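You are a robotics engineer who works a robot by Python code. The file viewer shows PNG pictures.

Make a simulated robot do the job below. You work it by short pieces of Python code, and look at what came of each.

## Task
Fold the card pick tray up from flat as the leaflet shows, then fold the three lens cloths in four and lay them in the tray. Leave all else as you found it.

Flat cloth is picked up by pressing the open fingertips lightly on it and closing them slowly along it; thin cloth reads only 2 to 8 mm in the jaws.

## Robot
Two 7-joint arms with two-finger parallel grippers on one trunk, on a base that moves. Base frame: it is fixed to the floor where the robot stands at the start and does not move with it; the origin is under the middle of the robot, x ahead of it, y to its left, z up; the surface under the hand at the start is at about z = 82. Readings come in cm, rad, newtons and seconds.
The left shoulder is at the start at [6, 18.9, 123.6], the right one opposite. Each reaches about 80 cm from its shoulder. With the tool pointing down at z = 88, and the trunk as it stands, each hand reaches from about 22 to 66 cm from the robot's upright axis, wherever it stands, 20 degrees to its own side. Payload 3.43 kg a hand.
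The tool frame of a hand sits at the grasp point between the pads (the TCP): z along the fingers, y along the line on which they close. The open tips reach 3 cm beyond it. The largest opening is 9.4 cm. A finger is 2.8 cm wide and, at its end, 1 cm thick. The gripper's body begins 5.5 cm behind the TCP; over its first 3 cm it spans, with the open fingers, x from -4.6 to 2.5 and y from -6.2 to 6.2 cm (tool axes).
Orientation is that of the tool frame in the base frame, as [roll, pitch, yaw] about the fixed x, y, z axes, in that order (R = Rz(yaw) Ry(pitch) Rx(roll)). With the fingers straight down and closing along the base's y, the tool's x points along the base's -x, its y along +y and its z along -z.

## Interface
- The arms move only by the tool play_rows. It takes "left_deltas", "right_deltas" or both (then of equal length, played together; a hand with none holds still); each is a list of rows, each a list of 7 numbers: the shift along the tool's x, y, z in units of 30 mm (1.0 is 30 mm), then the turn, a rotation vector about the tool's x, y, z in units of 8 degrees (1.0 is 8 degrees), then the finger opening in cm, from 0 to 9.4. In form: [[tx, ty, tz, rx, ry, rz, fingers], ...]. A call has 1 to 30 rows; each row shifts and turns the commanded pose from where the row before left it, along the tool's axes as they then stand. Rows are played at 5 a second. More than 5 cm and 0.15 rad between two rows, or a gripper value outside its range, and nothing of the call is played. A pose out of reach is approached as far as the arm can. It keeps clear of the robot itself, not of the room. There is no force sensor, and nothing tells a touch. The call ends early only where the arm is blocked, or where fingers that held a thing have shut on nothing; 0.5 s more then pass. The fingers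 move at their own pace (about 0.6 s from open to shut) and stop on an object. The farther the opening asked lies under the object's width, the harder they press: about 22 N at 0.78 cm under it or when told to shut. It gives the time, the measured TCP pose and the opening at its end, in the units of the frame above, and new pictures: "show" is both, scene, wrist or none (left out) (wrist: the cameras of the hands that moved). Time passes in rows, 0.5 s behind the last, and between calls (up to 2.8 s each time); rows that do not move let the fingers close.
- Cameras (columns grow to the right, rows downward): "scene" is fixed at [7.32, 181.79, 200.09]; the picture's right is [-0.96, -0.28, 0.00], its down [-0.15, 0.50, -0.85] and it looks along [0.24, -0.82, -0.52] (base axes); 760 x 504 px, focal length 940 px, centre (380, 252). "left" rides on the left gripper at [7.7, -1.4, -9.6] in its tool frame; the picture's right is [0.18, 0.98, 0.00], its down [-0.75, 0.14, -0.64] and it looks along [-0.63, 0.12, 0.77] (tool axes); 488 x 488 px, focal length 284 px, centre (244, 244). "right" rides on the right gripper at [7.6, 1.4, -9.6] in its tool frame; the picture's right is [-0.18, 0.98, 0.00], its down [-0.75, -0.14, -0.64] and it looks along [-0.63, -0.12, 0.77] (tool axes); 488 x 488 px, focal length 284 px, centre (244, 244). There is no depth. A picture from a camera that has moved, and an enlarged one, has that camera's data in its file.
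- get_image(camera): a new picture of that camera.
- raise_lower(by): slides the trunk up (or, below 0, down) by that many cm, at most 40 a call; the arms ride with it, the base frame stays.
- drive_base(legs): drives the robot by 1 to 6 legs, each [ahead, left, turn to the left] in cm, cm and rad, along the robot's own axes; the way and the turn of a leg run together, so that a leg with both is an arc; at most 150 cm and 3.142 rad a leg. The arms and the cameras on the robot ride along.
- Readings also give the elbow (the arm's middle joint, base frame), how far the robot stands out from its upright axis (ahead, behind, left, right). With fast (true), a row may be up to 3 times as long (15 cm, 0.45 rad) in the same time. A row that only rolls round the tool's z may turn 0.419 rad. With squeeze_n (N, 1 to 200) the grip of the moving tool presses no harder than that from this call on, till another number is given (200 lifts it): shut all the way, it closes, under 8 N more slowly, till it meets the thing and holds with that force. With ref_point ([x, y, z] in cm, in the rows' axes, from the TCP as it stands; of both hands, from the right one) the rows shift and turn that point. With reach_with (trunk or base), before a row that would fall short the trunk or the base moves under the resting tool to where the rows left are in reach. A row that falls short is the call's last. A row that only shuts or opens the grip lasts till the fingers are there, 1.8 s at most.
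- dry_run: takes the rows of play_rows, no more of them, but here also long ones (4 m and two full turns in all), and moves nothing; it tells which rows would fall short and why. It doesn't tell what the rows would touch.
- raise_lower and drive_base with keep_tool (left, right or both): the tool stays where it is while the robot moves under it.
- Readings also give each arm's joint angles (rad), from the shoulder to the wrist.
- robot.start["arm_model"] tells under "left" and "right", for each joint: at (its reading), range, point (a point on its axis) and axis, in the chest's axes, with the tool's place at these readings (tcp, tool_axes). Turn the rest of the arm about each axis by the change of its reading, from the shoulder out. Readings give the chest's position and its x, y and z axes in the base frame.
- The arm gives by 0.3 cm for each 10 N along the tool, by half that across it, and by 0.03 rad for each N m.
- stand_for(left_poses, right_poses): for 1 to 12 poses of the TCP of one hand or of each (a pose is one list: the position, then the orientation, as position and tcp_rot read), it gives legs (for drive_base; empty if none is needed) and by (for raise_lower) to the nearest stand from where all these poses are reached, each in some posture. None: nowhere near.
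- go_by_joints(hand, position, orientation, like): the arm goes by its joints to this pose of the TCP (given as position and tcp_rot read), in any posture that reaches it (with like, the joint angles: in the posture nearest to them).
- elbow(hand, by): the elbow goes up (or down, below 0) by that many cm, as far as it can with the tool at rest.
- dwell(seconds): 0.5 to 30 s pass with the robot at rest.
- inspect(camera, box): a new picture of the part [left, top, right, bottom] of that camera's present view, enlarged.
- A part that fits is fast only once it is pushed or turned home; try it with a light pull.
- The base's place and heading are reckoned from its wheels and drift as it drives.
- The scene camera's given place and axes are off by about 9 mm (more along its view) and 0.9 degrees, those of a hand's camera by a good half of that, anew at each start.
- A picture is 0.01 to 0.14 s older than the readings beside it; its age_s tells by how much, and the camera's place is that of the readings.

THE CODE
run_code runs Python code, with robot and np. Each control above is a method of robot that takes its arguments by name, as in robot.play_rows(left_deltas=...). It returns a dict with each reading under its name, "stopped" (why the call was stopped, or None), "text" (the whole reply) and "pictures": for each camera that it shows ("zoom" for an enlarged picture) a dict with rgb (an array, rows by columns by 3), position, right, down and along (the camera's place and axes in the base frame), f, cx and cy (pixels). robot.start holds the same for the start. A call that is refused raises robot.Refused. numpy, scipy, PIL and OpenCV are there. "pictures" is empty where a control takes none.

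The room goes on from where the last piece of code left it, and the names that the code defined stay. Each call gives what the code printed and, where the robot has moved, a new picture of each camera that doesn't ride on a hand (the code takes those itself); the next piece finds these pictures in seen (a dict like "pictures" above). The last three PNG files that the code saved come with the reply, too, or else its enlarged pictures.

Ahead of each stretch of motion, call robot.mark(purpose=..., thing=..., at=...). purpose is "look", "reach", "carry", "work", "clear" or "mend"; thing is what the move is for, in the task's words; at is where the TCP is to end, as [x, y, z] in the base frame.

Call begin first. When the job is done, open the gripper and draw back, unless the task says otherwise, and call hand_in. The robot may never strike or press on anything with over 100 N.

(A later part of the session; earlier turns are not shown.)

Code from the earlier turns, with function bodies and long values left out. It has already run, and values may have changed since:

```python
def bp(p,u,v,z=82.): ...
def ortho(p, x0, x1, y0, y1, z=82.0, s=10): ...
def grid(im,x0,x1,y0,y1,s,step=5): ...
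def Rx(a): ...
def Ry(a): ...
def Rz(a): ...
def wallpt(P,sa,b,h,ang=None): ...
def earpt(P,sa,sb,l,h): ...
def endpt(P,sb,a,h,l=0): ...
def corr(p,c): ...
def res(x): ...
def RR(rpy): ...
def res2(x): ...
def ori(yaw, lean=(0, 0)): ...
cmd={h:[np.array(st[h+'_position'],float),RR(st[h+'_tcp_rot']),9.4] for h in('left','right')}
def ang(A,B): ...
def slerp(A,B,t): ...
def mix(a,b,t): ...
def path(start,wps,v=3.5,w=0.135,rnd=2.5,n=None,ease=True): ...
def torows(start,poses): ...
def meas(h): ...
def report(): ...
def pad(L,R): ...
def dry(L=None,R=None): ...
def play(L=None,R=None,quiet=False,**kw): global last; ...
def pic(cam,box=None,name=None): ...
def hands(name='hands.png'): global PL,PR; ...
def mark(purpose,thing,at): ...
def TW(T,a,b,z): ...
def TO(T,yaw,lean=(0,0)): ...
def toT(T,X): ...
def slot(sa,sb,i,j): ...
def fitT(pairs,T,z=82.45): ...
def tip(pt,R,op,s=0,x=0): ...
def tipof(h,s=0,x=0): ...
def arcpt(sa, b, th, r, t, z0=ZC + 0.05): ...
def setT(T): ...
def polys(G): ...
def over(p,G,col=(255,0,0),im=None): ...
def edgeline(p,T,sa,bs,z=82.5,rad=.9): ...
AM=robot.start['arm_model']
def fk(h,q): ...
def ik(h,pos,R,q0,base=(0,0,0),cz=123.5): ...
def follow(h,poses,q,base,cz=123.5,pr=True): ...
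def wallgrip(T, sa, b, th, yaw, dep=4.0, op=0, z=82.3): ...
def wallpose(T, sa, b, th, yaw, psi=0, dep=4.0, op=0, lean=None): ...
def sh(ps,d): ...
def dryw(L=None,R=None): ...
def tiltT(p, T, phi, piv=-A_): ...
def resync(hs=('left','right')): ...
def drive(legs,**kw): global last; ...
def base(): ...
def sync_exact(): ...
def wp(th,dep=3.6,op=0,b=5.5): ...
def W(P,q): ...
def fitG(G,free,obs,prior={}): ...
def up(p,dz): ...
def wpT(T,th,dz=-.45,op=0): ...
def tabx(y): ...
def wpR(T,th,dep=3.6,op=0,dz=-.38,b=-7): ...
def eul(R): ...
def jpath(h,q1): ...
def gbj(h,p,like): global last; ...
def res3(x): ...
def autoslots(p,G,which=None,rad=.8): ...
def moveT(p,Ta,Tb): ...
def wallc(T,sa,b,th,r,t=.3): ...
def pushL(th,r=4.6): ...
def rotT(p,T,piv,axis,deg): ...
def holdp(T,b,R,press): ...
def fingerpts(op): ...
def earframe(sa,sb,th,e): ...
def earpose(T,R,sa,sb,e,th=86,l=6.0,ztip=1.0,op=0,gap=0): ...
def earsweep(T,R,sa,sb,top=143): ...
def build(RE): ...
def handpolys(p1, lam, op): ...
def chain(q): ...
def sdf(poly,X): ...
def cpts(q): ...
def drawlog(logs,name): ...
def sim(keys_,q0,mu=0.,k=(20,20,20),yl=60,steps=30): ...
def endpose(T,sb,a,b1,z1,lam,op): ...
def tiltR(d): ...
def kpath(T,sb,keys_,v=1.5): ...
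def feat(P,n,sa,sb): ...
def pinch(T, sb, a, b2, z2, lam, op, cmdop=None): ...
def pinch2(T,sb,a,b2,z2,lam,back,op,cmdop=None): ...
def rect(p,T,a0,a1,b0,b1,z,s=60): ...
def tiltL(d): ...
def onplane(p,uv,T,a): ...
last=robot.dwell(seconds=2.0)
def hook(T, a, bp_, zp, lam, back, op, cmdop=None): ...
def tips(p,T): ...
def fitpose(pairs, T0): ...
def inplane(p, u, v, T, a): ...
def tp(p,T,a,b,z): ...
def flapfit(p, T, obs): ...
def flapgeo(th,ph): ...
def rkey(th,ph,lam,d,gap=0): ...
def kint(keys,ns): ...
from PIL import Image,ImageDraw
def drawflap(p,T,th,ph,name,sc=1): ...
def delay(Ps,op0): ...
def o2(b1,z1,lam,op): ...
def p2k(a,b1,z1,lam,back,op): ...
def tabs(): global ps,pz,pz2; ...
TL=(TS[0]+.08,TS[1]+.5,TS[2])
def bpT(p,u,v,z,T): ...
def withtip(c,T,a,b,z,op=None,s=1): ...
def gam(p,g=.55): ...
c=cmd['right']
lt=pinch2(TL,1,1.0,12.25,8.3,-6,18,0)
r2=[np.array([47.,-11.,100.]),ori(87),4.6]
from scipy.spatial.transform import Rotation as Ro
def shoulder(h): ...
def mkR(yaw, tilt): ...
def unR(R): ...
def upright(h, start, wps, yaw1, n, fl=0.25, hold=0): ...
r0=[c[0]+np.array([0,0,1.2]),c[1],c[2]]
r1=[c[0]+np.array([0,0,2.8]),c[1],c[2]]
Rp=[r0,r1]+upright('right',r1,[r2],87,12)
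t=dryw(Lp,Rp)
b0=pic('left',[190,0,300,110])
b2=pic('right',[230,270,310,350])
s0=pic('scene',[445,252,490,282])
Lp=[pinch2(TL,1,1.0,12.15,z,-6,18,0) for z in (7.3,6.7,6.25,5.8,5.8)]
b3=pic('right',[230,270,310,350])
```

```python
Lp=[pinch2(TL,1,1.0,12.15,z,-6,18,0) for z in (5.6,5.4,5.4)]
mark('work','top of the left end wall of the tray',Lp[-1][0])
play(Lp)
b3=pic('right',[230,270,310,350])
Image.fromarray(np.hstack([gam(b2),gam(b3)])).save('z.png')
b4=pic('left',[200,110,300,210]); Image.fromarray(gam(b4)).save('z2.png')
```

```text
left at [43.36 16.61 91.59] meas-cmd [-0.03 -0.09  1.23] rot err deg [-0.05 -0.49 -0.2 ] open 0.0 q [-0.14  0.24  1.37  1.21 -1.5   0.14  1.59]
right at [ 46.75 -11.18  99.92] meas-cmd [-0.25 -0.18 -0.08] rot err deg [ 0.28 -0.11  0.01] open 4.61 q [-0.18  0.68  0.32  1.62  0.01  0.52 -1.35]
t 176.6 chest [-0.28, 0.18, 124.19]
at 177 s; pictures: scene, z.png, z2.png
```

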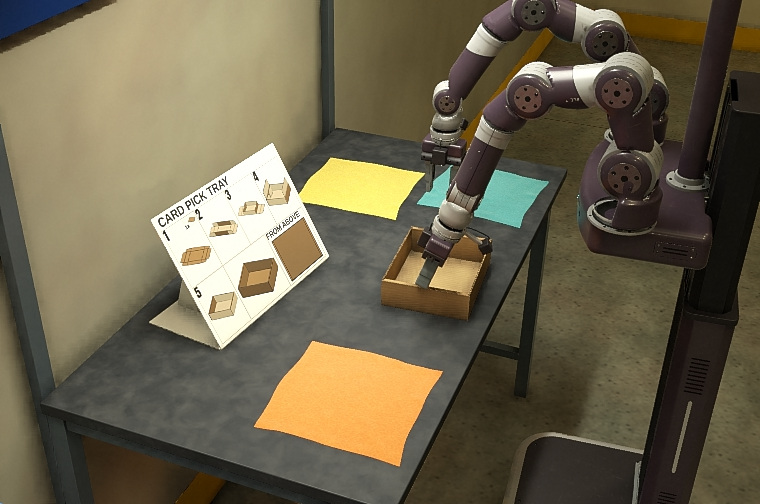

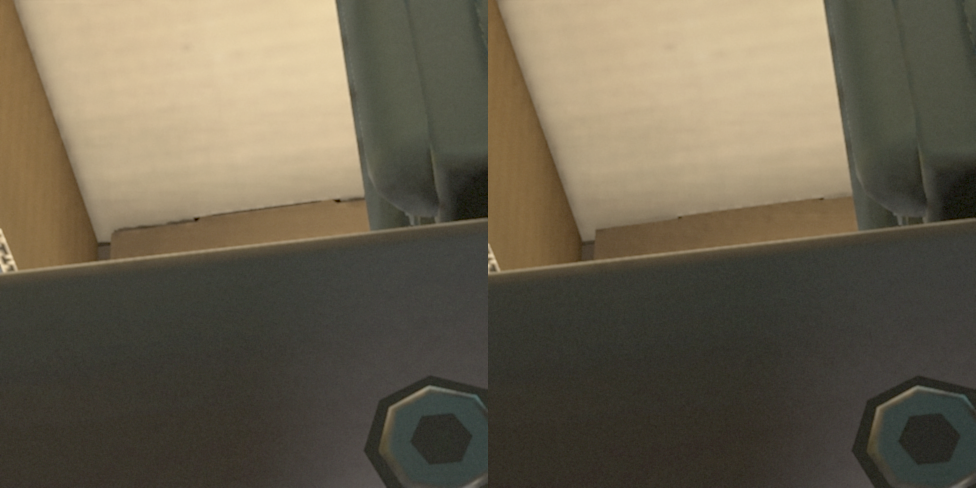

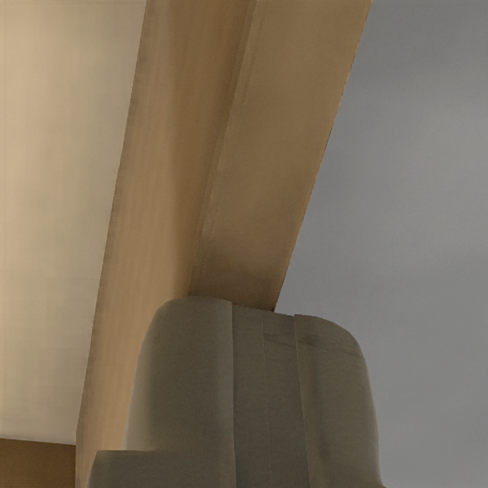

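```python
import cv2
so=pic('scene',[240,330,456,474],'s.png')
sy=pic('scene',[290,140,560,240],'s2.png')
def mask(p,col):
    hsv=cv2.cvtColor(np.array(p['rgb']).astype(np.uint8),cv2.COLOR_RGB2HSV).astype(int)
    h,s,v=hsv[...,0],hsv[...,1],hsv[...,2]
    if col=='orange': m=(h>=8)&(h<=20)&(s>100)&(v>190)
    if col=='yellow': m=(h>=22)&(h<=34)&(s>100)&(v>150)
    if col=='teal': m=(h>=70)&(h<=100)&(s>70)&(v>60)
    m=cv2.morphologyEx(m.astype(np.uint8),cv2.MORPH_OPEN,np.ones((2,2),np.uint8))
    n,lab,st,_=cv2.connectedComponentsWithStats(m); k=1+np.argmax(st[1:,4]); return (lab==k).astype(np.uint8)
def outline(p,col,z=82.0):
    m=mask(p,col); cs,_=cv2.findContours(m,cv2.RETR_EXTERNAL,cv2.CHAIN_APPROX_NONE)
    c=max(cs,key=len)[:,0,:].astype(float)
    return np.array([np.array(bp(p,u+.5,v+.5,z))[:2] for u,v in c])
def corners(P):
    c=P.mean(0); (cx,cy),(w,h),ang=cv2.minAreaRect(P.astype(np.float32)); ang=(ang+45)%90-45
    a=np.radians(ang); ex=np.array([np.cos(a),np.sin(a)]); ey=np.array([-ex[1],ex[0]])
    C=np.array([P[np.argmax((P-c)@(sx*ex+sy_*ey))] for sx,sy_ in((1,1),(1,-1),(-1,-1),(-1,1))])
    return C,ang
for p,col in((so,'orange'),(sy,'yellow'),(sy,'teal')):
    P=outline(p,col); C,ang=corners(P); print(col,np.round(C,1).tolist(),np.round(C.mean(0),1),round(ang,1),np.round(np.linalg.norm(C-np.roll(C,1,0),axis=1),1))
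```

```text
orange [[64.3, 62.1], [62.9, 34.1], [34.7, 35.8], [36.0, 64.0]] [49.5 49. ] -4.0 [28.3 28.  28.2 28.2]
yellow [[85.9, -22.4], [87.3, -50.0], [59.3, -48.7], [60.1, -20.7]] [ 73.2 -35.5] -3.6 [25.8 27.6 28.1 27.9]
teal [[41.2, -29.2], [40.4, -57.2], [25.3, -54.5], [29.1, -26.4]] [ 34.  -41.8] -7.8 [12.5 28.  15.3 28.4]
at 177 s; pictures: s.png, s2.png
```

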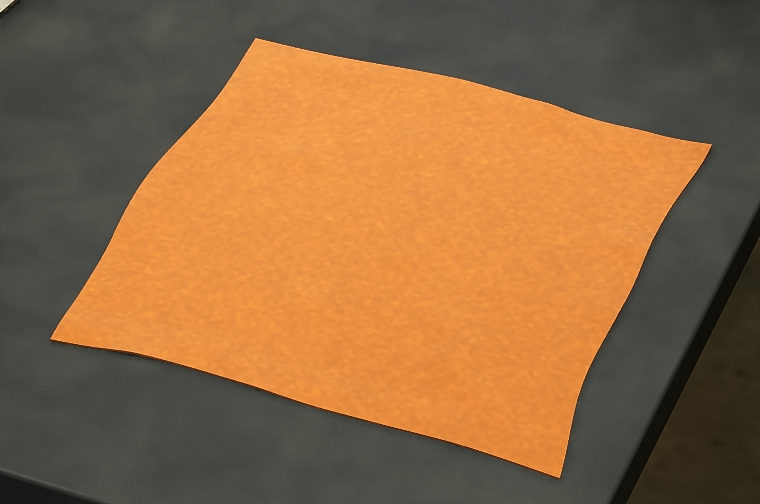

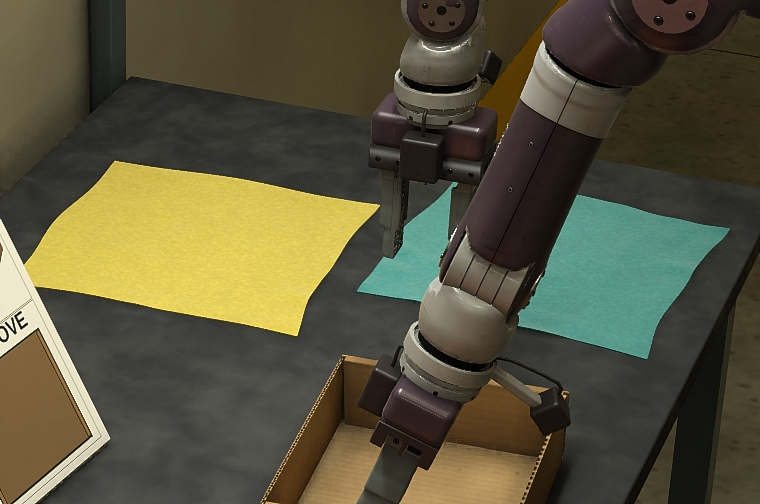

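```python
sb_=pic('scene',[440,300,760,504],'s.png')
full=pic('scene')
for z in (15,20,25,30,35):
    print(z,[np.round(np.array(bp(full,u,v,z))[:2],1).tolist() for u,v in ((560,433),(530,436),(515,455),(503,500),(640,450))])
print('leg foot',np.round(bp(full,521,397,0),1),'far-left leg',[np.round(bp(full,75,480,z),1) for z in (55,65)])
print('crossbar',[np.round(bp(full,515,352,z),1) for z in (15,20,25)])
```

```text
15 [[11.6, -29.8], [19.7, -26.0], [22.6, -17.0], [22.9, 0.8], [-11.0, -29.5]]
20 [[11.5, -24.1], [19.4, -20.4], [22.2, -11.6], [22.5, 5.7], [-10.5, -23.8]]
25 [[11.4, -18.4], [19.0, -14.7], [21.8, -6.2], [22.1, 10.6], [-10.0, -18.0]]
30 [[11.2, -12.6], [18.7, -9.1], [21.4, -0.8], [21.6, 15.5], [-9.5, -12.3]]
35 [[11.1, -6.9], [18.4, -3.5], [20.9, 4.5], [21.2, 20.4], [-9.0, -6.6]]
leg foot [ 26.3 -60.6   0. ] far-left leg [array([106.9,  61. ,  55. ]), array([100. ,  69.3,  65. ])]
crossbar [array([ 30.2, -64.1,  15. ]), array([ 29.6, -57.4,  20. ]), array([ 29. , -50.8,  25. ])]
at 177 s; pictures: s.png
```

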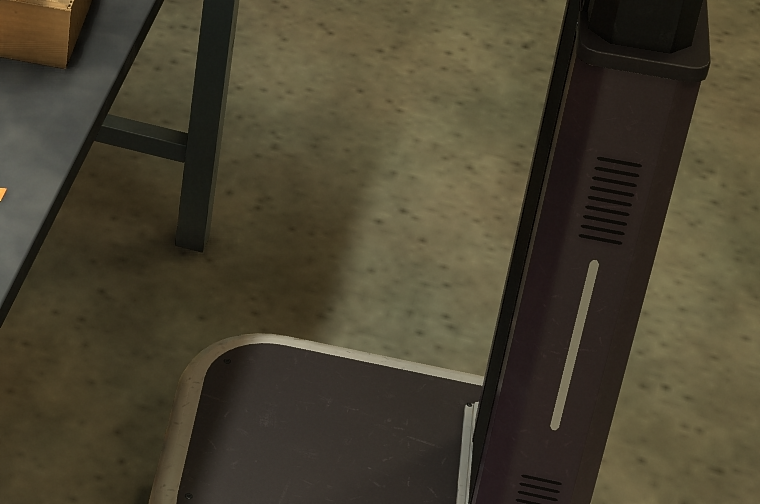

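```python
c=cmd['left']
l0=[c[0]+np.array([0,0,1.6]),c[1],0]; l1=[c[0]+np.array([0,0,3.2]),c[1],.8]
l2=[np.array([48.1,11.8,100.]),ori(-92.9),4.6]
Lp=[l0,l1]+upright('left',l1,[l2],-92.9,13)
t=dryw(Lp); print(t)
if 'every row' in t:
    mark('clear','tray',l2[0])
    play(Lp)
    b3=pic('right',[230,270,310,350])
    hands('h.png')
    Image.fromarray(np.hstack([gam(b2),gam(b3)])).save('z.png')
```

```text
Traceback (most recent call last):
  File "code147", line 4, in <module>
    Lp=[l0,l1]+upright('left',l1,[l2],-92.9,13)
               ~~~~~~~^^^^^^^^^^^^^^^^^^^^^^^^^
  File "code140", line 18, in upright
    P=path(start,[[w[0],start[1],w[2]] for w in wps],n=n,rnd=2)
  File "code10", line 28, in path
    c=np.r_[0,np.cumsum([max(np.linalg.norm(b[0]-a[0])/v,ang(a[1],b[1])/w,abs(b[2]-a[2])/2.5,1e-9) for a,b in zip(dense,dense[1:])])]
                                                         ~~~^^^^^^^^^^^
TypeError: 'float' object is not callable
at 177 s; pictures: none, as the robot has not moved
```

```python
def ang(A,B): return float(np.linalg.norm(Ro.from_matrix(A.T@B).as_rotvec()))
import types,dis
def gl(co):
    s={i.argval for i in dis.get_instructions(co) if i.opname=='LOAD_GLOBAL'}
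    for k in co.co_consts:
        if isinstance(k,types.CodeType): s|=gl(k)
    return s
seen_=set(); todo=['path','play','dry','dryw','pic','hands','bp','proj','ortho','grid','drive','resync','sync_exact','gbj','ik','fk','follow','mark','report','meas','ori','base','up','TW','toT']
while todo:
    n=todo.pop()
    if n in seen_: continue
    seen_.add(n); f=globals().get(n)
    if isinstance(f,types.FunctionType): todo+=list(gl(f.__code__))
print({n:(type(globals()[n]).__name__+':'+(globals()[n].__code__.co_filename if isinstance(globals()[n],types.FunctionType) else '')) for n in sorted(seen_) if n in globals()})
```

```text
at 177 s; pictures: none, as the robot has not moved
```

```python
Lp=[l0,l1]+upright('left',l1,[l2],-92.9,13)
t=dryw(Lp); print(t)
if 'every row' in t:
    mark('clear','tray',l2[0])
    play(Lp)
    b3=pic('right',[230,270,310,350])
    hands('h.png')
    Image.fromarray(np.hstack([gam(b2),gam(b3)])).save('z.png')
```

```text
every row is in reach
left at [47.7  12.2  99.91] meas-cmd [-0.4   0.4  -0.09] rot err deg [-6.14 -1.82  1.81] open 4.7 q [-0.11  0.97 -0.22  1.95 -2.88 -0.4   1.43]
right at [ 46.96 -11.13  99.89] meas-cmd [-0.04 -0.13 -0.11] rot err deg [ 0.23 -0.05  0.01] open 4.61 q [-0.18  0.65  0.43  1.55  0.01  0.51 -1.35]
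t 182.6 chest [0.11, 0.26, 125.29]
at 183 s; pictures: scene, h.png, z.png
```

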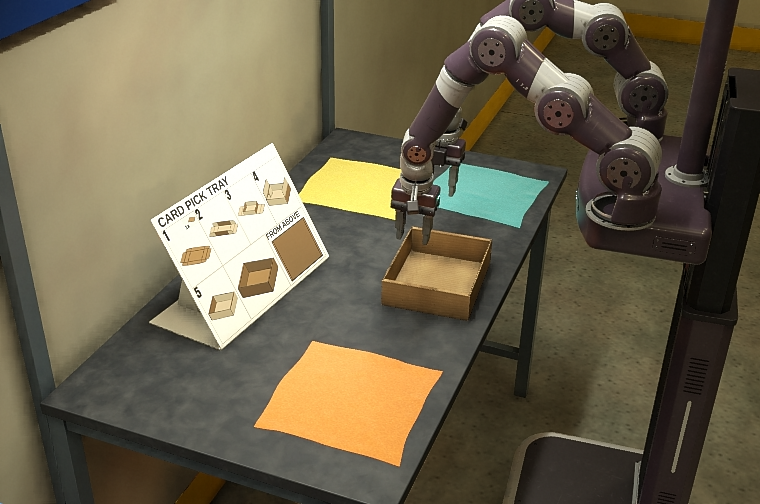

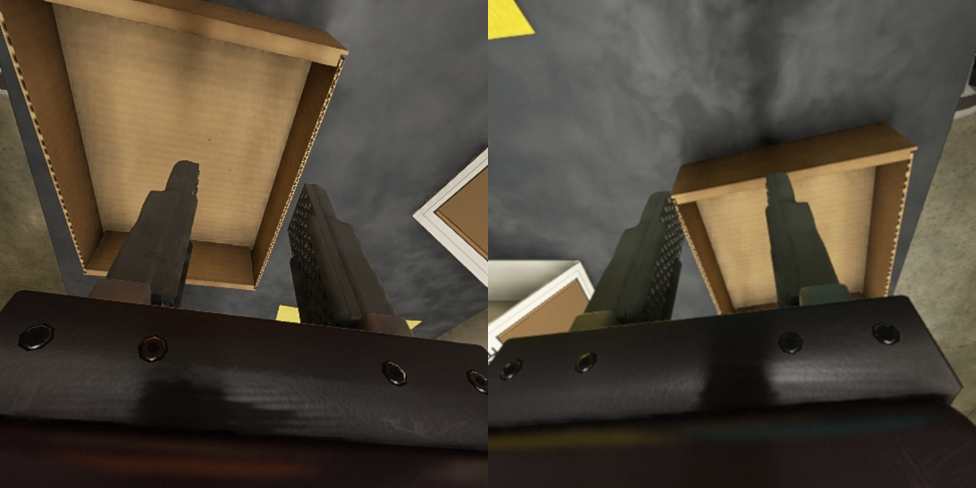

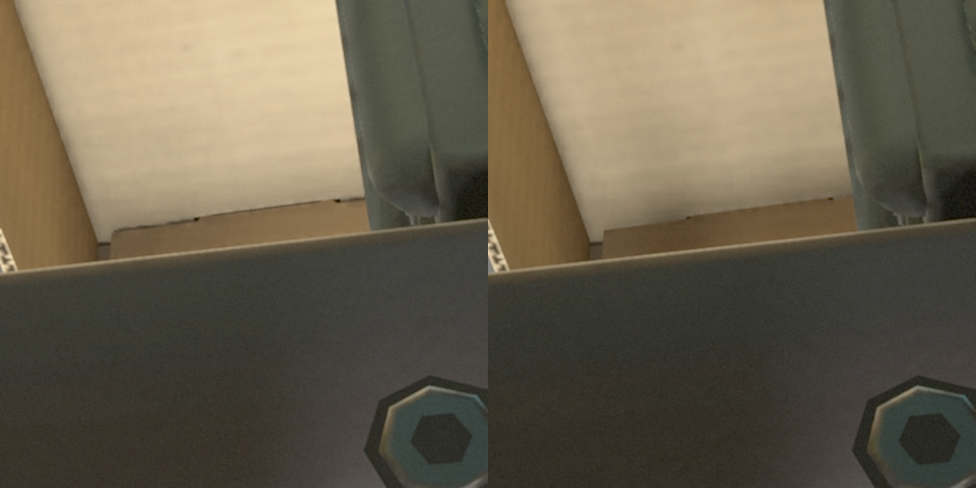

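```python
mark('reach','orange lens cloth',np.array([50,60.4,100.]))
r=drive([[2.0,48.5,0]])
resync(); report(); print(base())
hands('h.png')
```

```text
None [1.74, 49.8, -0.006] [53.0, 23.0, 26.0, 26.0]
left at [49.54 61.79 99.89] meas-cmd [-0.06  0.    0.1 ] rot err deg [0. 0. 0.] open 4.7 q [-0.11  0.98 -0.22  1.95 -2.88 -0.4   1.43]
right at [48.77 38.46 99.88] meas-cmd [-0.06  0.    0.1 ] rot err deg [0. 0. 0.] open 4.61 q [-0.18  0.65  0.43  1.55  0.01  0.51 -1.35]
t 185.9 chest [1.95, 49.9, 125.29]
(1.74, 49.8, -0.006)
at 186 s; pictures: scene, h.png
```

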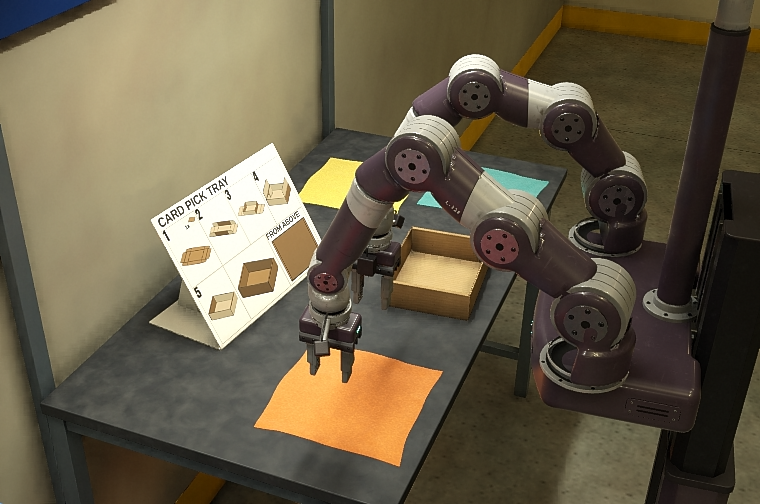

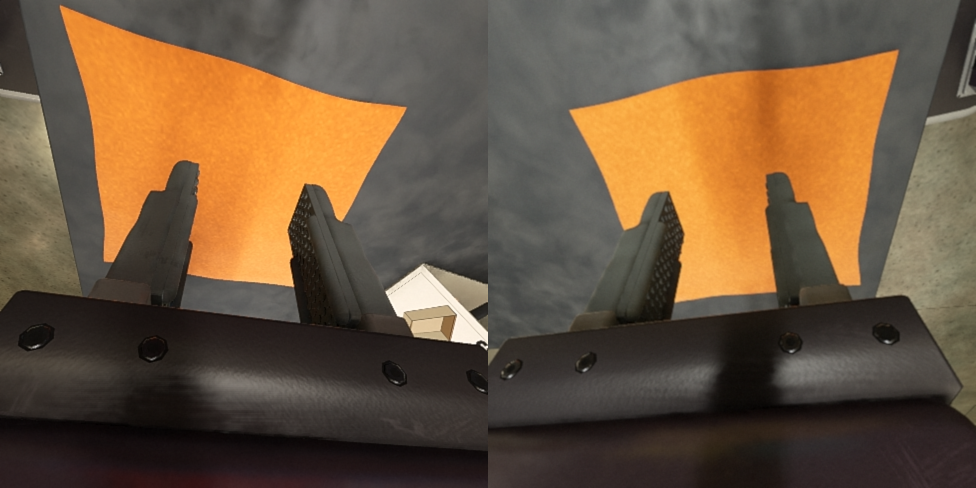

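```python
def bpz(p,uvs,z=81.95): return np.array([np.array(bp(p,u,v,z))[:2] for u,v in uvs])
print('L',np.round(bpz(PL,[(60,5),(406,108),(105,261),(240,62),(235,280)]),2).tolist())
print('R',np.round(bpz(PR,[(410,50),(82,110),(371,285),(250,71),(240,294)]),2).tolist())
def view(ps_,x0,x1,y0,y1,name,z=81.95,s=12):
    ims=[np.array(grid(ortho(p,x0,x1,y0,y1,z,s),x0,x1,y0,y1,s,5)) for p in ps_]
    Image.fromarray(np.hstack(ims).astype(np.uint8)).save(name)
view([PL,PR],30,70,29,69,'o.png')
```

```text
L [[35.96, 64.76], [64.03, 62.6], [34.25, 36.33], [48.95, 63.54], [52.97, 34.9]]
R [[34.2, 36.64], [62.36, 34.52], [35.89, 65.03], [46.98, 35.08], [54.67, 62.54]]
at 186 s; pictures: o.png
```

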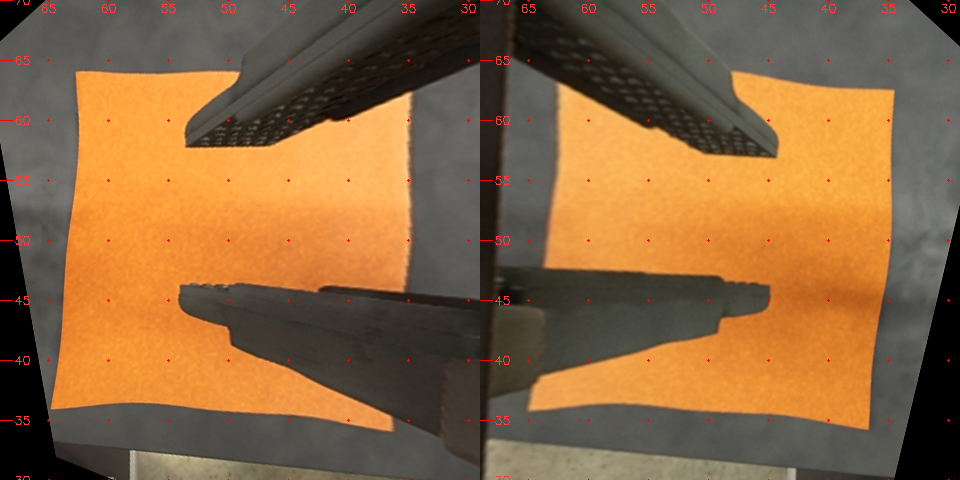

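```python
gL=np.array([49.86,61.1]); gR=np.array([48.42,37.3]); yawc=-3.9
tgt=[np.r_[gL,96.],ori(yawc-90),4.6]
q,e=ik('left',tgt[0],tgt[1],np.array([-.11,.68,.4,1.6,0,.5,-1.5]),base(),125.3); print(q,e)
mark('reach','orange lens cloth',tgt[0])
gbj('left',tgt,list(map(float,q)))
report()
```

```text
[-0.17  0.75  0.5   1.4   0.    0.49 -1.46] 4.5562143904084445e-05
None
left at [49.9  61.08 95.97] meas-cmd [ 0.04 -0.02 -0.03] rot err deg [0.01 0.09 0.02] open 4.7 q [-0.17  1.08 -0.17  1.83  0.    0.41 -1.46]
right at [48.75 38.4  99.88] meas-cmd [-0.08 -0.06  0.1 ] rot err deg [0. 0. 0.] open 4.61 q [-0.18  0.65  0.43  1.55  0.01  0.51 -1.35]
t 189.3 chest [1.96, 49.84, 125.31]
left at [49.9  61.08 95.97] meas-cmd [ 0.04 -0.02 -0.03] rot err deg [0.01 0.09 0.02] open 4.7 q [-0.17  1.08 -0.17  1.83  0.    0.41 -1.46]
right at [48.75 38.4  99.88] meas-cmd [-0.08 -0.06  0.1 ] rot err deg [0. 0. 0.] open 4.61 q [-0.18  0.65  0.43  1.55  0.01  0.51 -1.35]
t 189.3 chest [1.96, 49.84, 125.31]
at 189 s; pictures: scene
```

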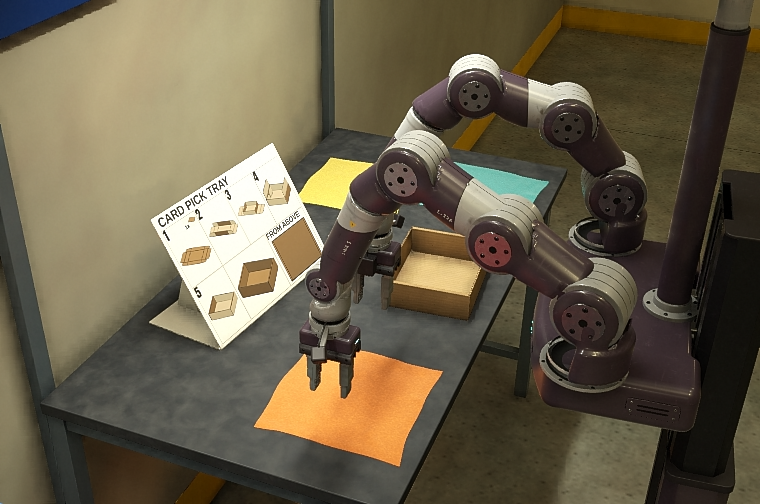

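```python
def vp(xy,z,yaw,op): return [np.array([xy[0],xy[1],z]),ori(yaw),op]
Lp=path(cmd['left'],[vp(gL,86.2,yawc-90,4.6)],n=5)+[vp(gL,z,yawc-90,4.6) for z in (85.4,85.0,84.8)]
Rp=path(cmd['right'],[vp(gR,86.2,yawc+90,4.6)],n=5)+[vp(gR,z,yawc+90,4.6) for z in (85.4,85.0,84.8)]
print(dryw(Lp,Rp))
mark('reach','orange lens cloth',Lp[-1][0])
play(Lp,Rp)
hands('h.png')
so=pic('scene',[240,310,456,474],'s.png')
```

```text
every row is in reach
left at [49.96 61.03 84.9 ] meas-cmd [ 0.1  -0.07  0.1 ] rot err deg [0.02 0.32 0.07] open 4.62 q [-0.17  1.33 -0.11  1.62 -0.    0.3  -1.46]
right at [48.32 37.23 85.04] meas-cmd [-0.1  -0.07  0.24] rot err deg [-0.11  0.1  -0.12] open 4.61 q [-0.16  1.02  0.49  1.32 -0.    0.31 -1.34]
t 191.6 chest [1.91, 49.81, 124.57]
at 192 s; pictures: scene, h.png, s.png
```

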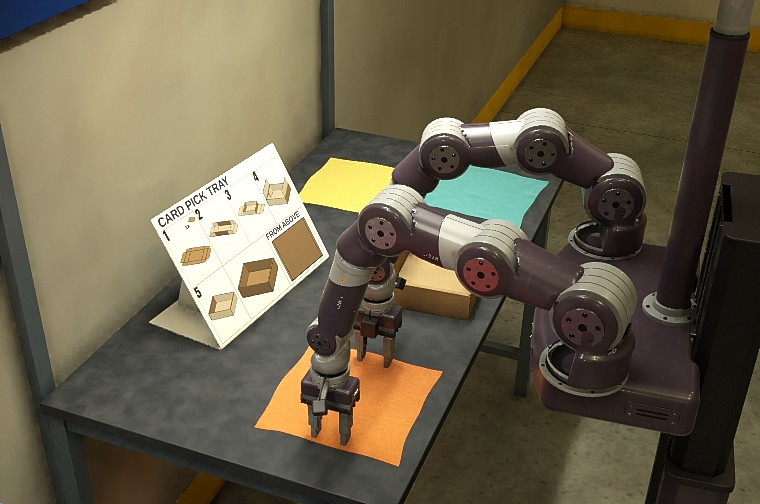

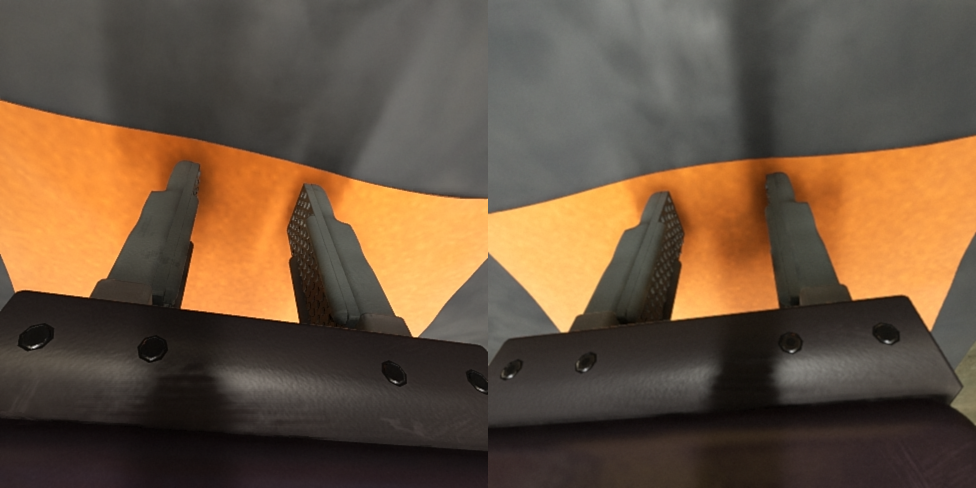

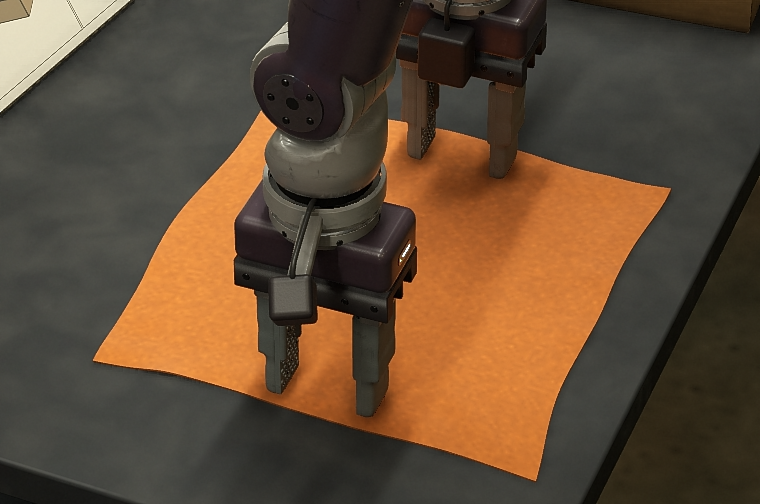

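```python
mark('reach','orange lens cloth',np.r_[gL,84.6])
play([vp(gL,84.6,yawc-90,4.6)],[vp(gR,84.72,yawc+90,4.6)])
a=pic('left',[150,130,350,230]); b=pic('right',[140,130,340,230])
Image.fromarray(np.hstack([a['rgb'],b['rgb']])).save('z.png')
```

```text
left at [49.94 61.04 84.9 ] meas-cmd [ 0.08 -0.06  0.3 ] rot err deg [0.01 0.21 0.07] open 4.62 q [-0.17  1.34 -0.11  1.62  0.    0.3  -1.46]
right at [48.31 37.22 85.04] meas-cmd [-0.11 -0.08  0.32] rot err deg [-0.11  0.1  -0.12] open 4.61 q [-0.16  1.02  0.49  1.32 -0.    0.31 -1.34]
t 192.0 chest [1.84, 49.8, 124.58]
at 192 s; pictures: scene, z.png
```

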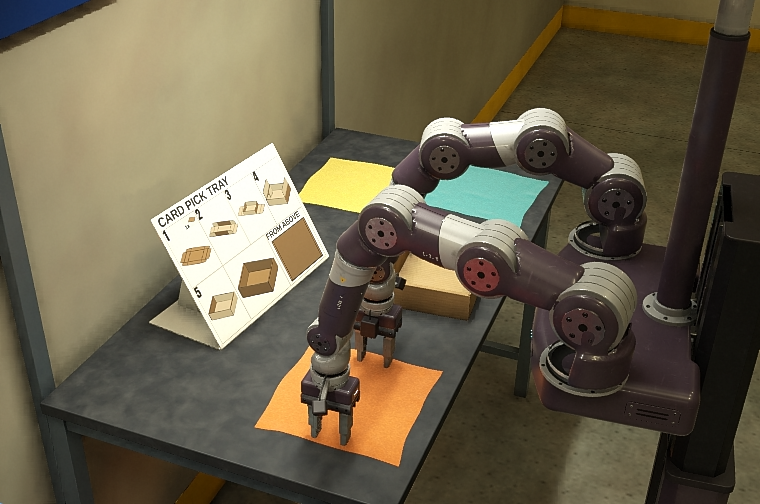

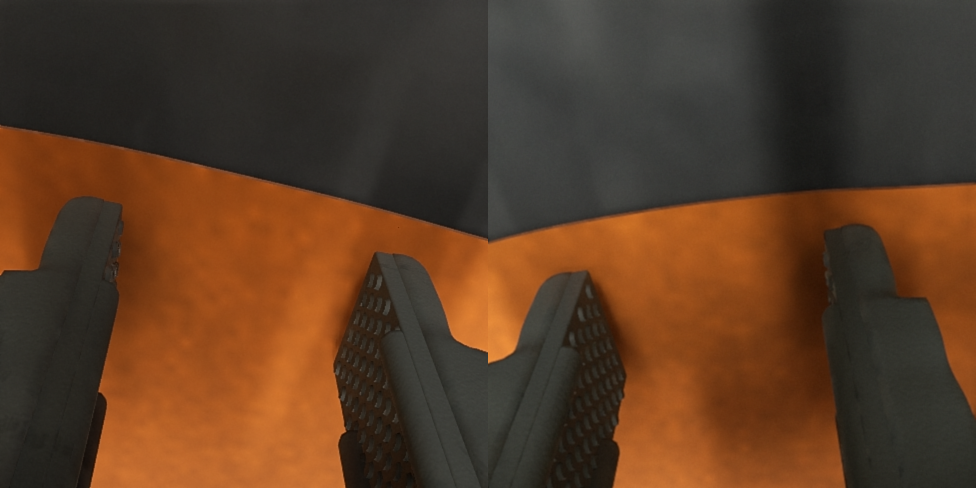

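```python
ops=[4.1,3.5,2.9,2.3,1.7,1.2,0.6,0,0]
mark('work','orange lens cloth',np.r_[gL,84.7])
play([vp(gL,84.65,yawc-90,o) for o in ops],[vp(gR,84.78,yawc+90,o) for o in ops])
hands('h.png')
so=pic('scene',[240,310,456,474],'s.png')
```

```text
left at [50.01 61.03 84.9 ] meas-cmd [ 0.15 -0.07  0.25] rot err deg [ 0.11 -0.03  0.19] open 0.7 q [-0.17  1.33 -0.11  1.62 -0.01  0.29 -1.45]
right at [48.35 37.22 85.03] meas-cmd [-0.07 -0.08  0.25] rot err deg [-0.1   0.21 -0.12] open 0.26 q [-0.16  1.02  0.49  1.32 -0.    0.31 -1.34]
t 200.2 chest [1.86, 49.8, 124.57]
at 200 s; pictures: scene, h.png, s.png
```

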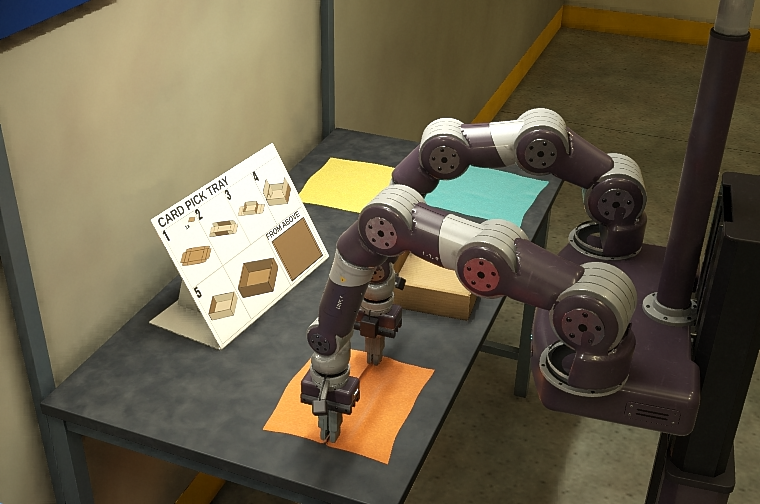

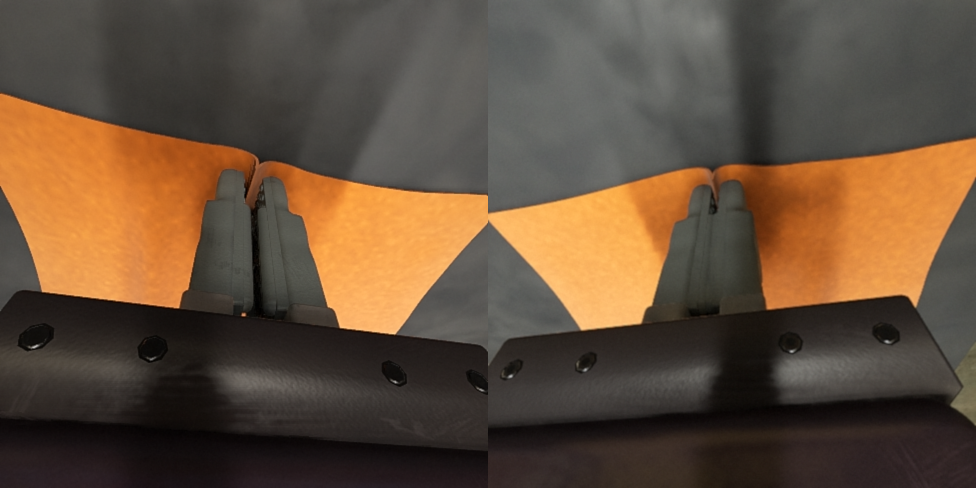

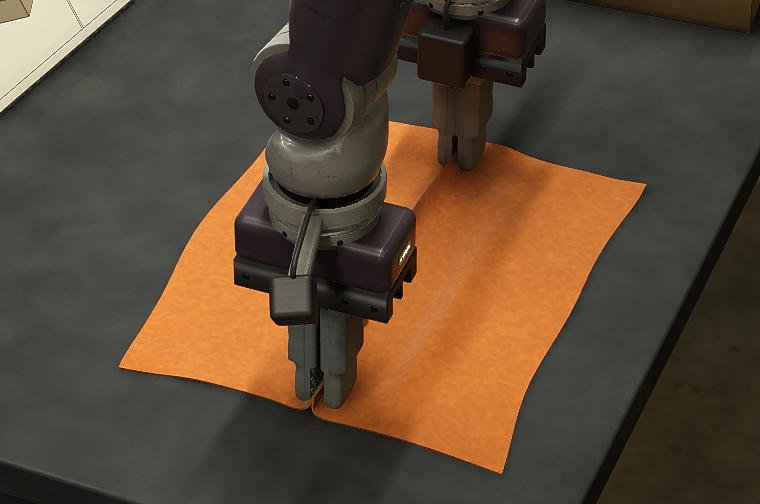

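```python
ex=np.array([np.cos(np.radians(yawc)),np.sin(np.radians(yawc))])
Lp=path(cmd['left'],[vp(gL,88,yawc-90,0),vp(gL+4*ex,99.5,yawc-90,0)],v=2.0,rnd=2)
Rp=path(cmd['right'],[vp(gR,88,yawc+90,0),vp(gR+4*ex,99.6,yawc+90,0)],n=len(Lp),rnd=2)
print(len(Lp),dryw(Lp,Rp))
mark('work','orange lens cloth',Lp[-1][0])
play(Lp,Rp)
hands('h.png')
so=pic('scene',[240,290,456,474],'s.png')
```

```text
9 every row is in reach
left at [53.89 60.83 99.54] meas-cmd [0.04 0.   0.04] rot err deg [0.13 0.2  0.24] open 0.26 q [-0.16  1.03 -0.19  1.67 -0.    0.64 -1.46]
right at [52.29 37.02 99.76] meas-cmd [-0.12 -0.01  0.16] rot err deg [-0.09  0.33 -0.12] open 0.26 q [-0.14  0.72  0.37  1.42 -0.    0.64 -1.36]
t 202.5 chest [1.97, 49.81, 123.75]
at 203 s; pictures: scene, h.png, s.png
```

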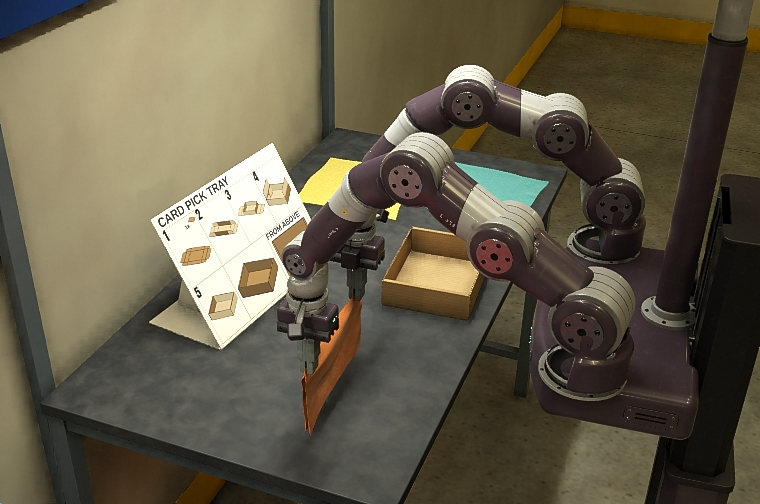

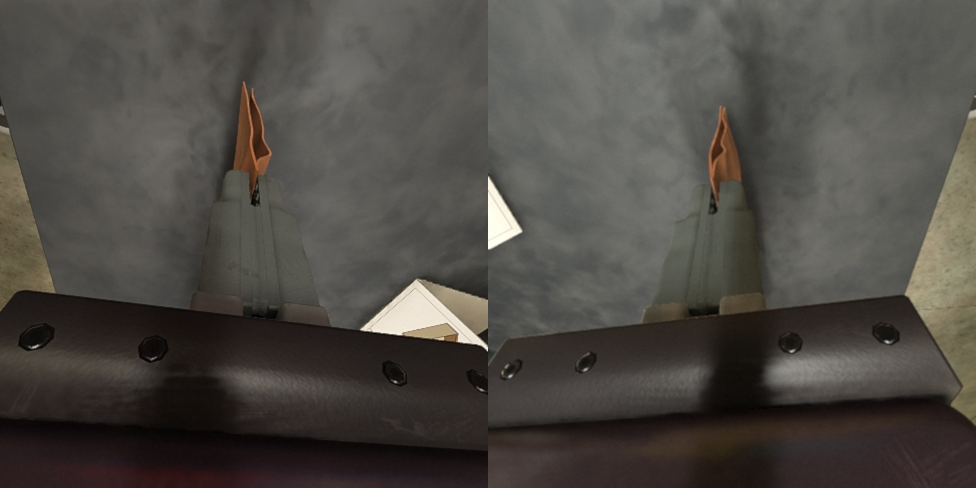

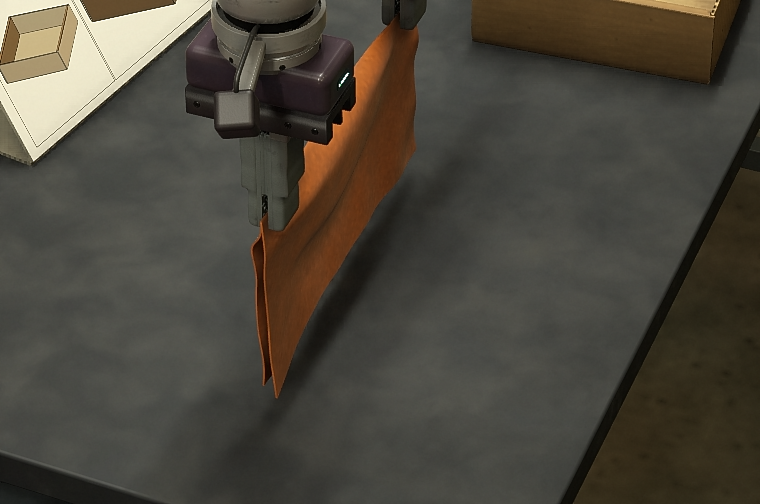

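```python
ZT=81.82
def pair(c,z,psi,sp,lean=0,op=0,dzR=.12,fwd=0):
    # c centre of the two fingertips, z tip height above table, psi azimuth of R->L, lean outward, fwd: lean of the tops toward psi-90
    e=np.array([np.cos(np.radians(psi)),np.sin(np.radians(psi))]); f=np.array([e[1],-e[0]])
    out=[]
    for s,yaw,dz in ((1,psi-180,0),(-1,psi,dzR)):
        R=mkR(yaw,-s*lean*e-fwd*f); tip=np.r_[np.array(c)+s*sp/2*e,ZT+z+dz]
        out.append([tip-3*R[:,2],R,op])
    return out
def pairs_(keys): 
    P=[pair(k[0:2],*k[2:]) for k in keys]; return [p[0] for p in P],[p[1] for p in P]
now=(53.1,48.9,14.7,86.1,23.85,0,0)
print([np.round(p[0],2) for p in pair(now[:2],*now[2:])])
for psi in (120,135,150,165,176):
  for lean in (0,6,12,18):
    ks=kint([now,(45,47,10,psi,16,lean,4),(45,47,0,psi,10.4,lean,4)],[6,3])
    Lq,Rq=pairs_(ks); print(psi,lean,dryw(Lq,Rq)[:150])
```

```text
[array([53.91, 60.8 , 99.52]), array([52.29, 37.  , 99.64])]
120 0 every row is in reach
120 6 every row is in reach
120 12 every row is in reach
120 18 every row is in reach
135 0 every row is in reach
135 6 every row is in reach
135 12 every row is in reach
135 18 every row is in reach
150 0 every row is in reach
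150 6 every row is in reach
150 12 every row is in reach
150 18 every row is in reach
165 0 every row is in reach
165 6 every row is in reach
165 12 every row is in reach
165 18 right hand would fall short: row 5, 6, 7 (row 5: joint 6 at its end (1 is at the shoulder); short by 0.5 cm and 0.052 rad; another posture of the arm 
176 0 every row is in reach
176 6 every row is in reach
176 12 every row is in reach
176 18 right hand would fall short: row 5, 6, 7, 8, 9 (row 5: joint 6 at its end (1 is at the shoulder); short by 2.1 cm and 0.244 rad; no clear posture reac
at 203 s; pictures: scene
```

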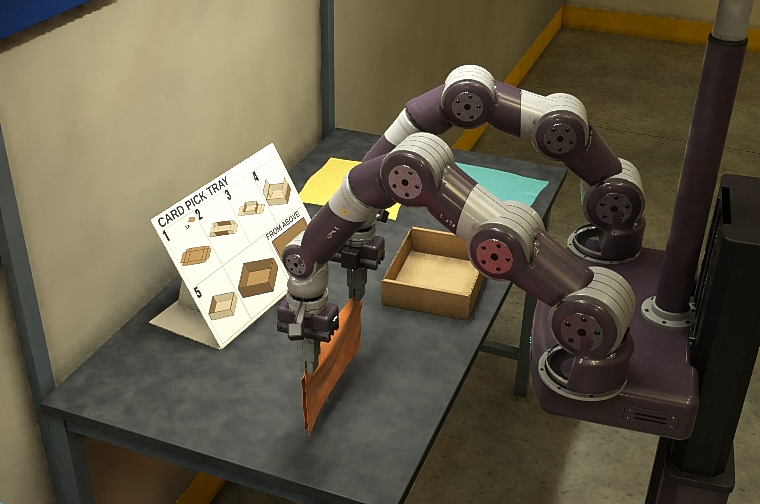

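```python
for sp in (9.5,8,6,2):
    ks=kint([now,(45,47,10,90,16,0,4),(45,47,0,90,sp,0,4)],[6,3]); Lq,Rq=pairs_(ks); print(sp,dryw(Lq,Rq)[:300])
print(fk('left',np.array(last['left_joint angles'])))
print(AM['left'].keys(), AM['right']['axis'])
```

```text
9.5 every row is in reach
8 every row is in reach
6 left hand would fall short: row 9 (row 9: the arm would meet the other arm; short by 2.5 cm and 0.0 rad; another posture of the arm reaches the last pose; with reach_with the robot looks for a place from which the rows are in reach)
right hand would fall short: row 9 (row 9: the arm would meet the o
2 every row is in reach
(array([ 51.83,  11.3 , -23.93]), array([[ 0.06,  1.  ,  0.  ],
       [ 1.  , -0.06,  0.  ],
       [ 0.  ,  0.  , -1.  ]]), array([[  5.85,  18.89,  -9.95],
       [  5.83,  18.89,   0.05],
       [ 19.25,  16.67,   8.23],
       [ 33.2 ,  14.36,  16.25],
       [ 41.02,  13.07,  11.36],
       [ 51.82,  11.28,  -3.43],
       [ 51.82,  11.29, -10.43]]))
dict_keys(['at', 'range', 'point', 'axis', 'slides', 'tcp', 'tool_axes']) [[0.0014, -0.0001, -1.0], [-0.2476, 0.9689, -0.0004], [-0.2476, 0.9689, -0.0004], [-0.2476, 0.9689, -0.0004], [0.0777, 0.0195, -0.9968], [-0.2488, 0.9686, -0.0005], [-0.0066, -0.0022, -1.0]]
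at 203 s; pictures: scene
```

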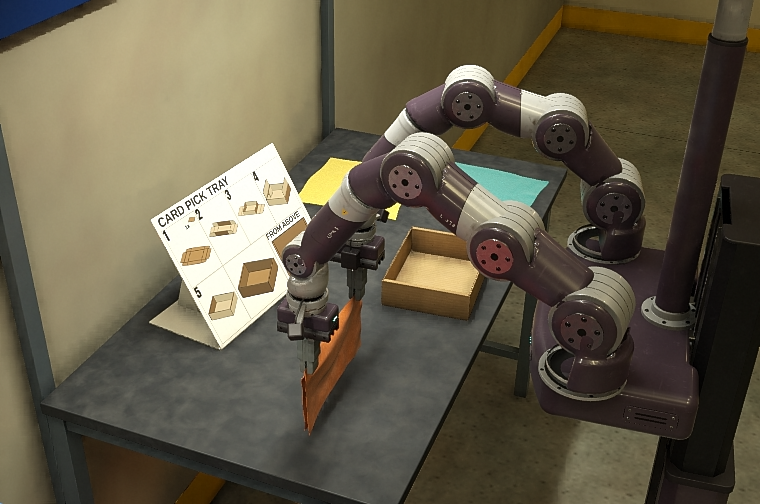

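```python
def segd(a0,a1,b0,b1):
    s=np.linspace(0,1,15)[:,None]; A=a0+s*(a1-a0); B=b0+s*(b1-b0)
    return np.linalg.norm(A[:,None]-B[None],axis=2).min()
RAD={(1,2):5.2,(2,3):5.2,(3,4):4.2,(4,5):3.3,(5,6):3.5}
def handpts(tcp,R):
    g_=[(x,y,z) for x in np.linspace(-4.6,2.5,6) for y in np.linspace(-4.8,4.8,7) for z in (-5.5,-7,-8.5,-10,-11.5) if x>=-2.6 or (abs(y)<2.2 and z<-6)]
    g_+=[(x,y,z) for x in (7,9.5) for y in (-3,0,3) for z in (-9,-12)]
    return tcp+np.array(g_)@R.T
def armgap(qL,qR):
    tL,RL,A=fk('left',qL); tR,RR_,B=fk('right',qR)
    best=(99,None)
    for (i,j),r in RAD.items():
        for (k,l),r2 in RAD.items():
            d=segd(A[i],A[j],B[k],B[l])-r-r2
            if d<best[0]: best=(round(d,1),(i,k))
    hA,hB=handpts(tL,RL),handpts(tR,RR_)
    dh=np.linalg.norm(hA[:,None]-hB[None],axis=2).min()
    s=np.linspace(0,1,15)[:,None]
    dx=min(min(np.linalg.norm(hh[:,None]-(Q[i]+s*(Q[j]-Q[i]))[None],axis=2).min()-r for (i,j),r in RAD.items()) for hh,Q in((hA,B),(hB,A)))
    return best,round(dh,1),round(dx,1)
def simq(Lq,Rq,bs=None,cz=None,q0=None):
    bs=base() if bs is None else bs; cz=last['chest position'][2] if cz is None else cz
    qL,qR=(np.array(last['left_joint angles']),np.array(last['right_joint angles'])) if q0 is None else q0
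    out=[]
    for l,r in zip(Lq,Rq):
        qL,e1=ik('left',l[0],l[1],qL,bs,cz); qR,e2=ik('right',r[0],r[1],qR,bs,cz); out.append((qL,qR,max(e1,e2)))
    return out
for cen in ((45,47),(43,49),(43,55),(43,42)):
 for psi in (135,155,176):
  for lean in (3,8):
    ks=kint([now,(*cen,10,psi,16,lean,4),(*cen,0,psi,10.4,lean,4)],[3,2]); Lq,Rq=pairs_(ks); o=simq(Lq,Rq)
    print(cen,psi,lean,armgap(*o[-1][:2]),round(o[-1][2],2),np.round(o[-1][0][4:],2),np.round(o[-1][1][4:],2))
```

```text
(45, 47) 135 3 ((np.float64(5.1), (5, 5)), np.float64(2.3), np.float64(4.1)) 0.0 [ 0.11  0.15 -0.41] [ 0.1   0.49 -2.18]
(45, 47) 135 8 ((np.float64(8.0), (5, 5)), np.float64(4.1), np.float64(6.7)) 0.0 [ 0.7   0.07 -1.02] [ 0.22  0.58 -2.31]
(45, 47) 155 3 ((np.float64(2.8), (3, 3)), np.float64(2.3), np.float64(4.1)) 0.0 [-0.04  0.14  0.14] [ 0.07  0.57 -2.46]
(45, 47) 155 8 ((np.float64(3.9), (3, 2)), np.float64(4.1), np.float64(6.7)) 0.0 [ 0.58 -0.03 -0.46] [ 0.14  0.7  -2.55]
(45, 47) 176 3 ((np.float64(-0.1), (3, 3)), np.float64(2.3), np.float64(4.1)) 0.0 [-0.15  0.17  0.68] [ 0.04  0.63 -2.76]
(45, 47) 176 8 ((np.float64(-0.7), (3, 2)), np.float64(4.1), np.float64(6.7)) 0.0 [ 1.55 -0.07 -0.99] [ 0.08  0.79 -2.8 ]
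(43, 49) 135 3 ((np.float64(4.6), (3, 3)), np.float64(2.3), np.float64(4.1)) 0.0 [ 0.27  0.06 -0.6 ] [ 0.11  0.43 -2.13]
(43, 49) 135 8 ((np.float64(8.0), (5, 5)), np.float64(4.1), np.float64(6.7)) 0.0 [ 0.86  0.06 -1.2 ] [ 0.25  0.52 -2.29]
(43, 49) 155 3 ((np.float64(2.1), (3, 3)), np.float64(2.3), np.float64(4.1)) 0.0 [-0.08  0.05  0.17] [ 0.08  0.52 -2.42]
(43, 49) 155 8 ((np.float64(4.7), (3, 2)), np.float64(4.1), np.float64(6.7)) 0.0 [ 0.52 -0.02 -0.43] [ 0.16  0.64 -2.52]
(43, 49) 176 3 ((np.float64(-0.5), (3, 3)), np.float64(2.3), np.float64(4.1)) 0.0 [-0.27  0.09  0.79] [ 0.04  0.58 -2.71]
(43, 49) 176 8 ((np.float64(-0.7), (3, 2)), np.float64(4.1), np.float64(6.7)) 0.0 [ 0.78 -0.1  -0.23] [ 0.09  0.74 -2.76]
(43, 55) 135 3 ((np.float64(5.1), (5, 5)), np.float64(2.3), np.float64(4.1)) 0.0 [ 0.51  0.05 -1.01] [ 0.1   0.51 -1.99]
(43, 55) 135 8 ((np.float64(8.0), (5, 5)), np.float64(4.1), np.float64(6.7)) 0.0 [ 1.02  0.08 -1.54] [ 0.24  0.58 -2.15]
(43, 55) 155 3 ((np.float64(3.0), (3, 3)), np.float64(2.3), np.float64(4.1)) 0.0 [ 0.4   0.01 -0.48] [ 0.07  0.61 -2.29]
(43, 55) 155 8 ((np.float64(4.2), (3, 3)), np.float64(4.1), np.float64(6.7)) 0.0 [-0.06 -0.21 -0.03] [ 0.16  0.72 -2.39]
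(43, 55) 176 3 ((np.float64(-0.4), (3, 3)), np.float64(2.3), np.float64(4.1)) 0.0 [ 0.49 -0.04 -0.13] [ 0.05  0.69 -2.59]
(43, 55) 176 8 ((np.float64(1.2), (3, 3)), np.float64(4.1), np.float64(6.7)) 0.0 [ 0.45 -0.12 -0.06] [ 0.1   0.82 -2.66]
(43, 42) 135 3 ((np.float64(5.1), (5, 5)), np.float64(2.3), np.float64(4.1)) 0.0 [ 0.05  0.17 -0.21] [ 0.12  0.38 -2.3 ]
(43, 42) 135 8 ((np.float64(7.2), (3, 2)), np.float64(4.1), np.float64(6.7)) 0.0 [ 0.53  0.05 -0.7 ] [ 0.24  0.49 -2.45]
(43, 42) 155 3 ((np.float64(2.9), (3, 2)), np.float64(2.3), np.float64(4.1)) 0.0 [-0.07  0.18  0.31] [ 0.07  0.45 -2.57]
(43, 42) 155 8 ((np.float64(2.8), (3, 2)), np.float64(4.1), np.float64(6.7)) 0.0 [ 1.13 -0.04 -0.87] [ 0.14  0.59 -2.66]
(43, 42) 176 3 ((np.float64(0.2), (3, 2)), np.float64(2.3), np.float64(4.1)) 0.0 [-0.14  0.23  0.8 ] [ 0.04  0.5  -2.85]
(43, 42) 176 8 ((np.float64(0.6), (3, 2)), np.float64(4.1), np.float64(6.7)) 0.0 [-0.56  0.17  1.25] [ 0.07  0.66 -2.89]
at 203 s; pictures: none, as the robot has not moved
```

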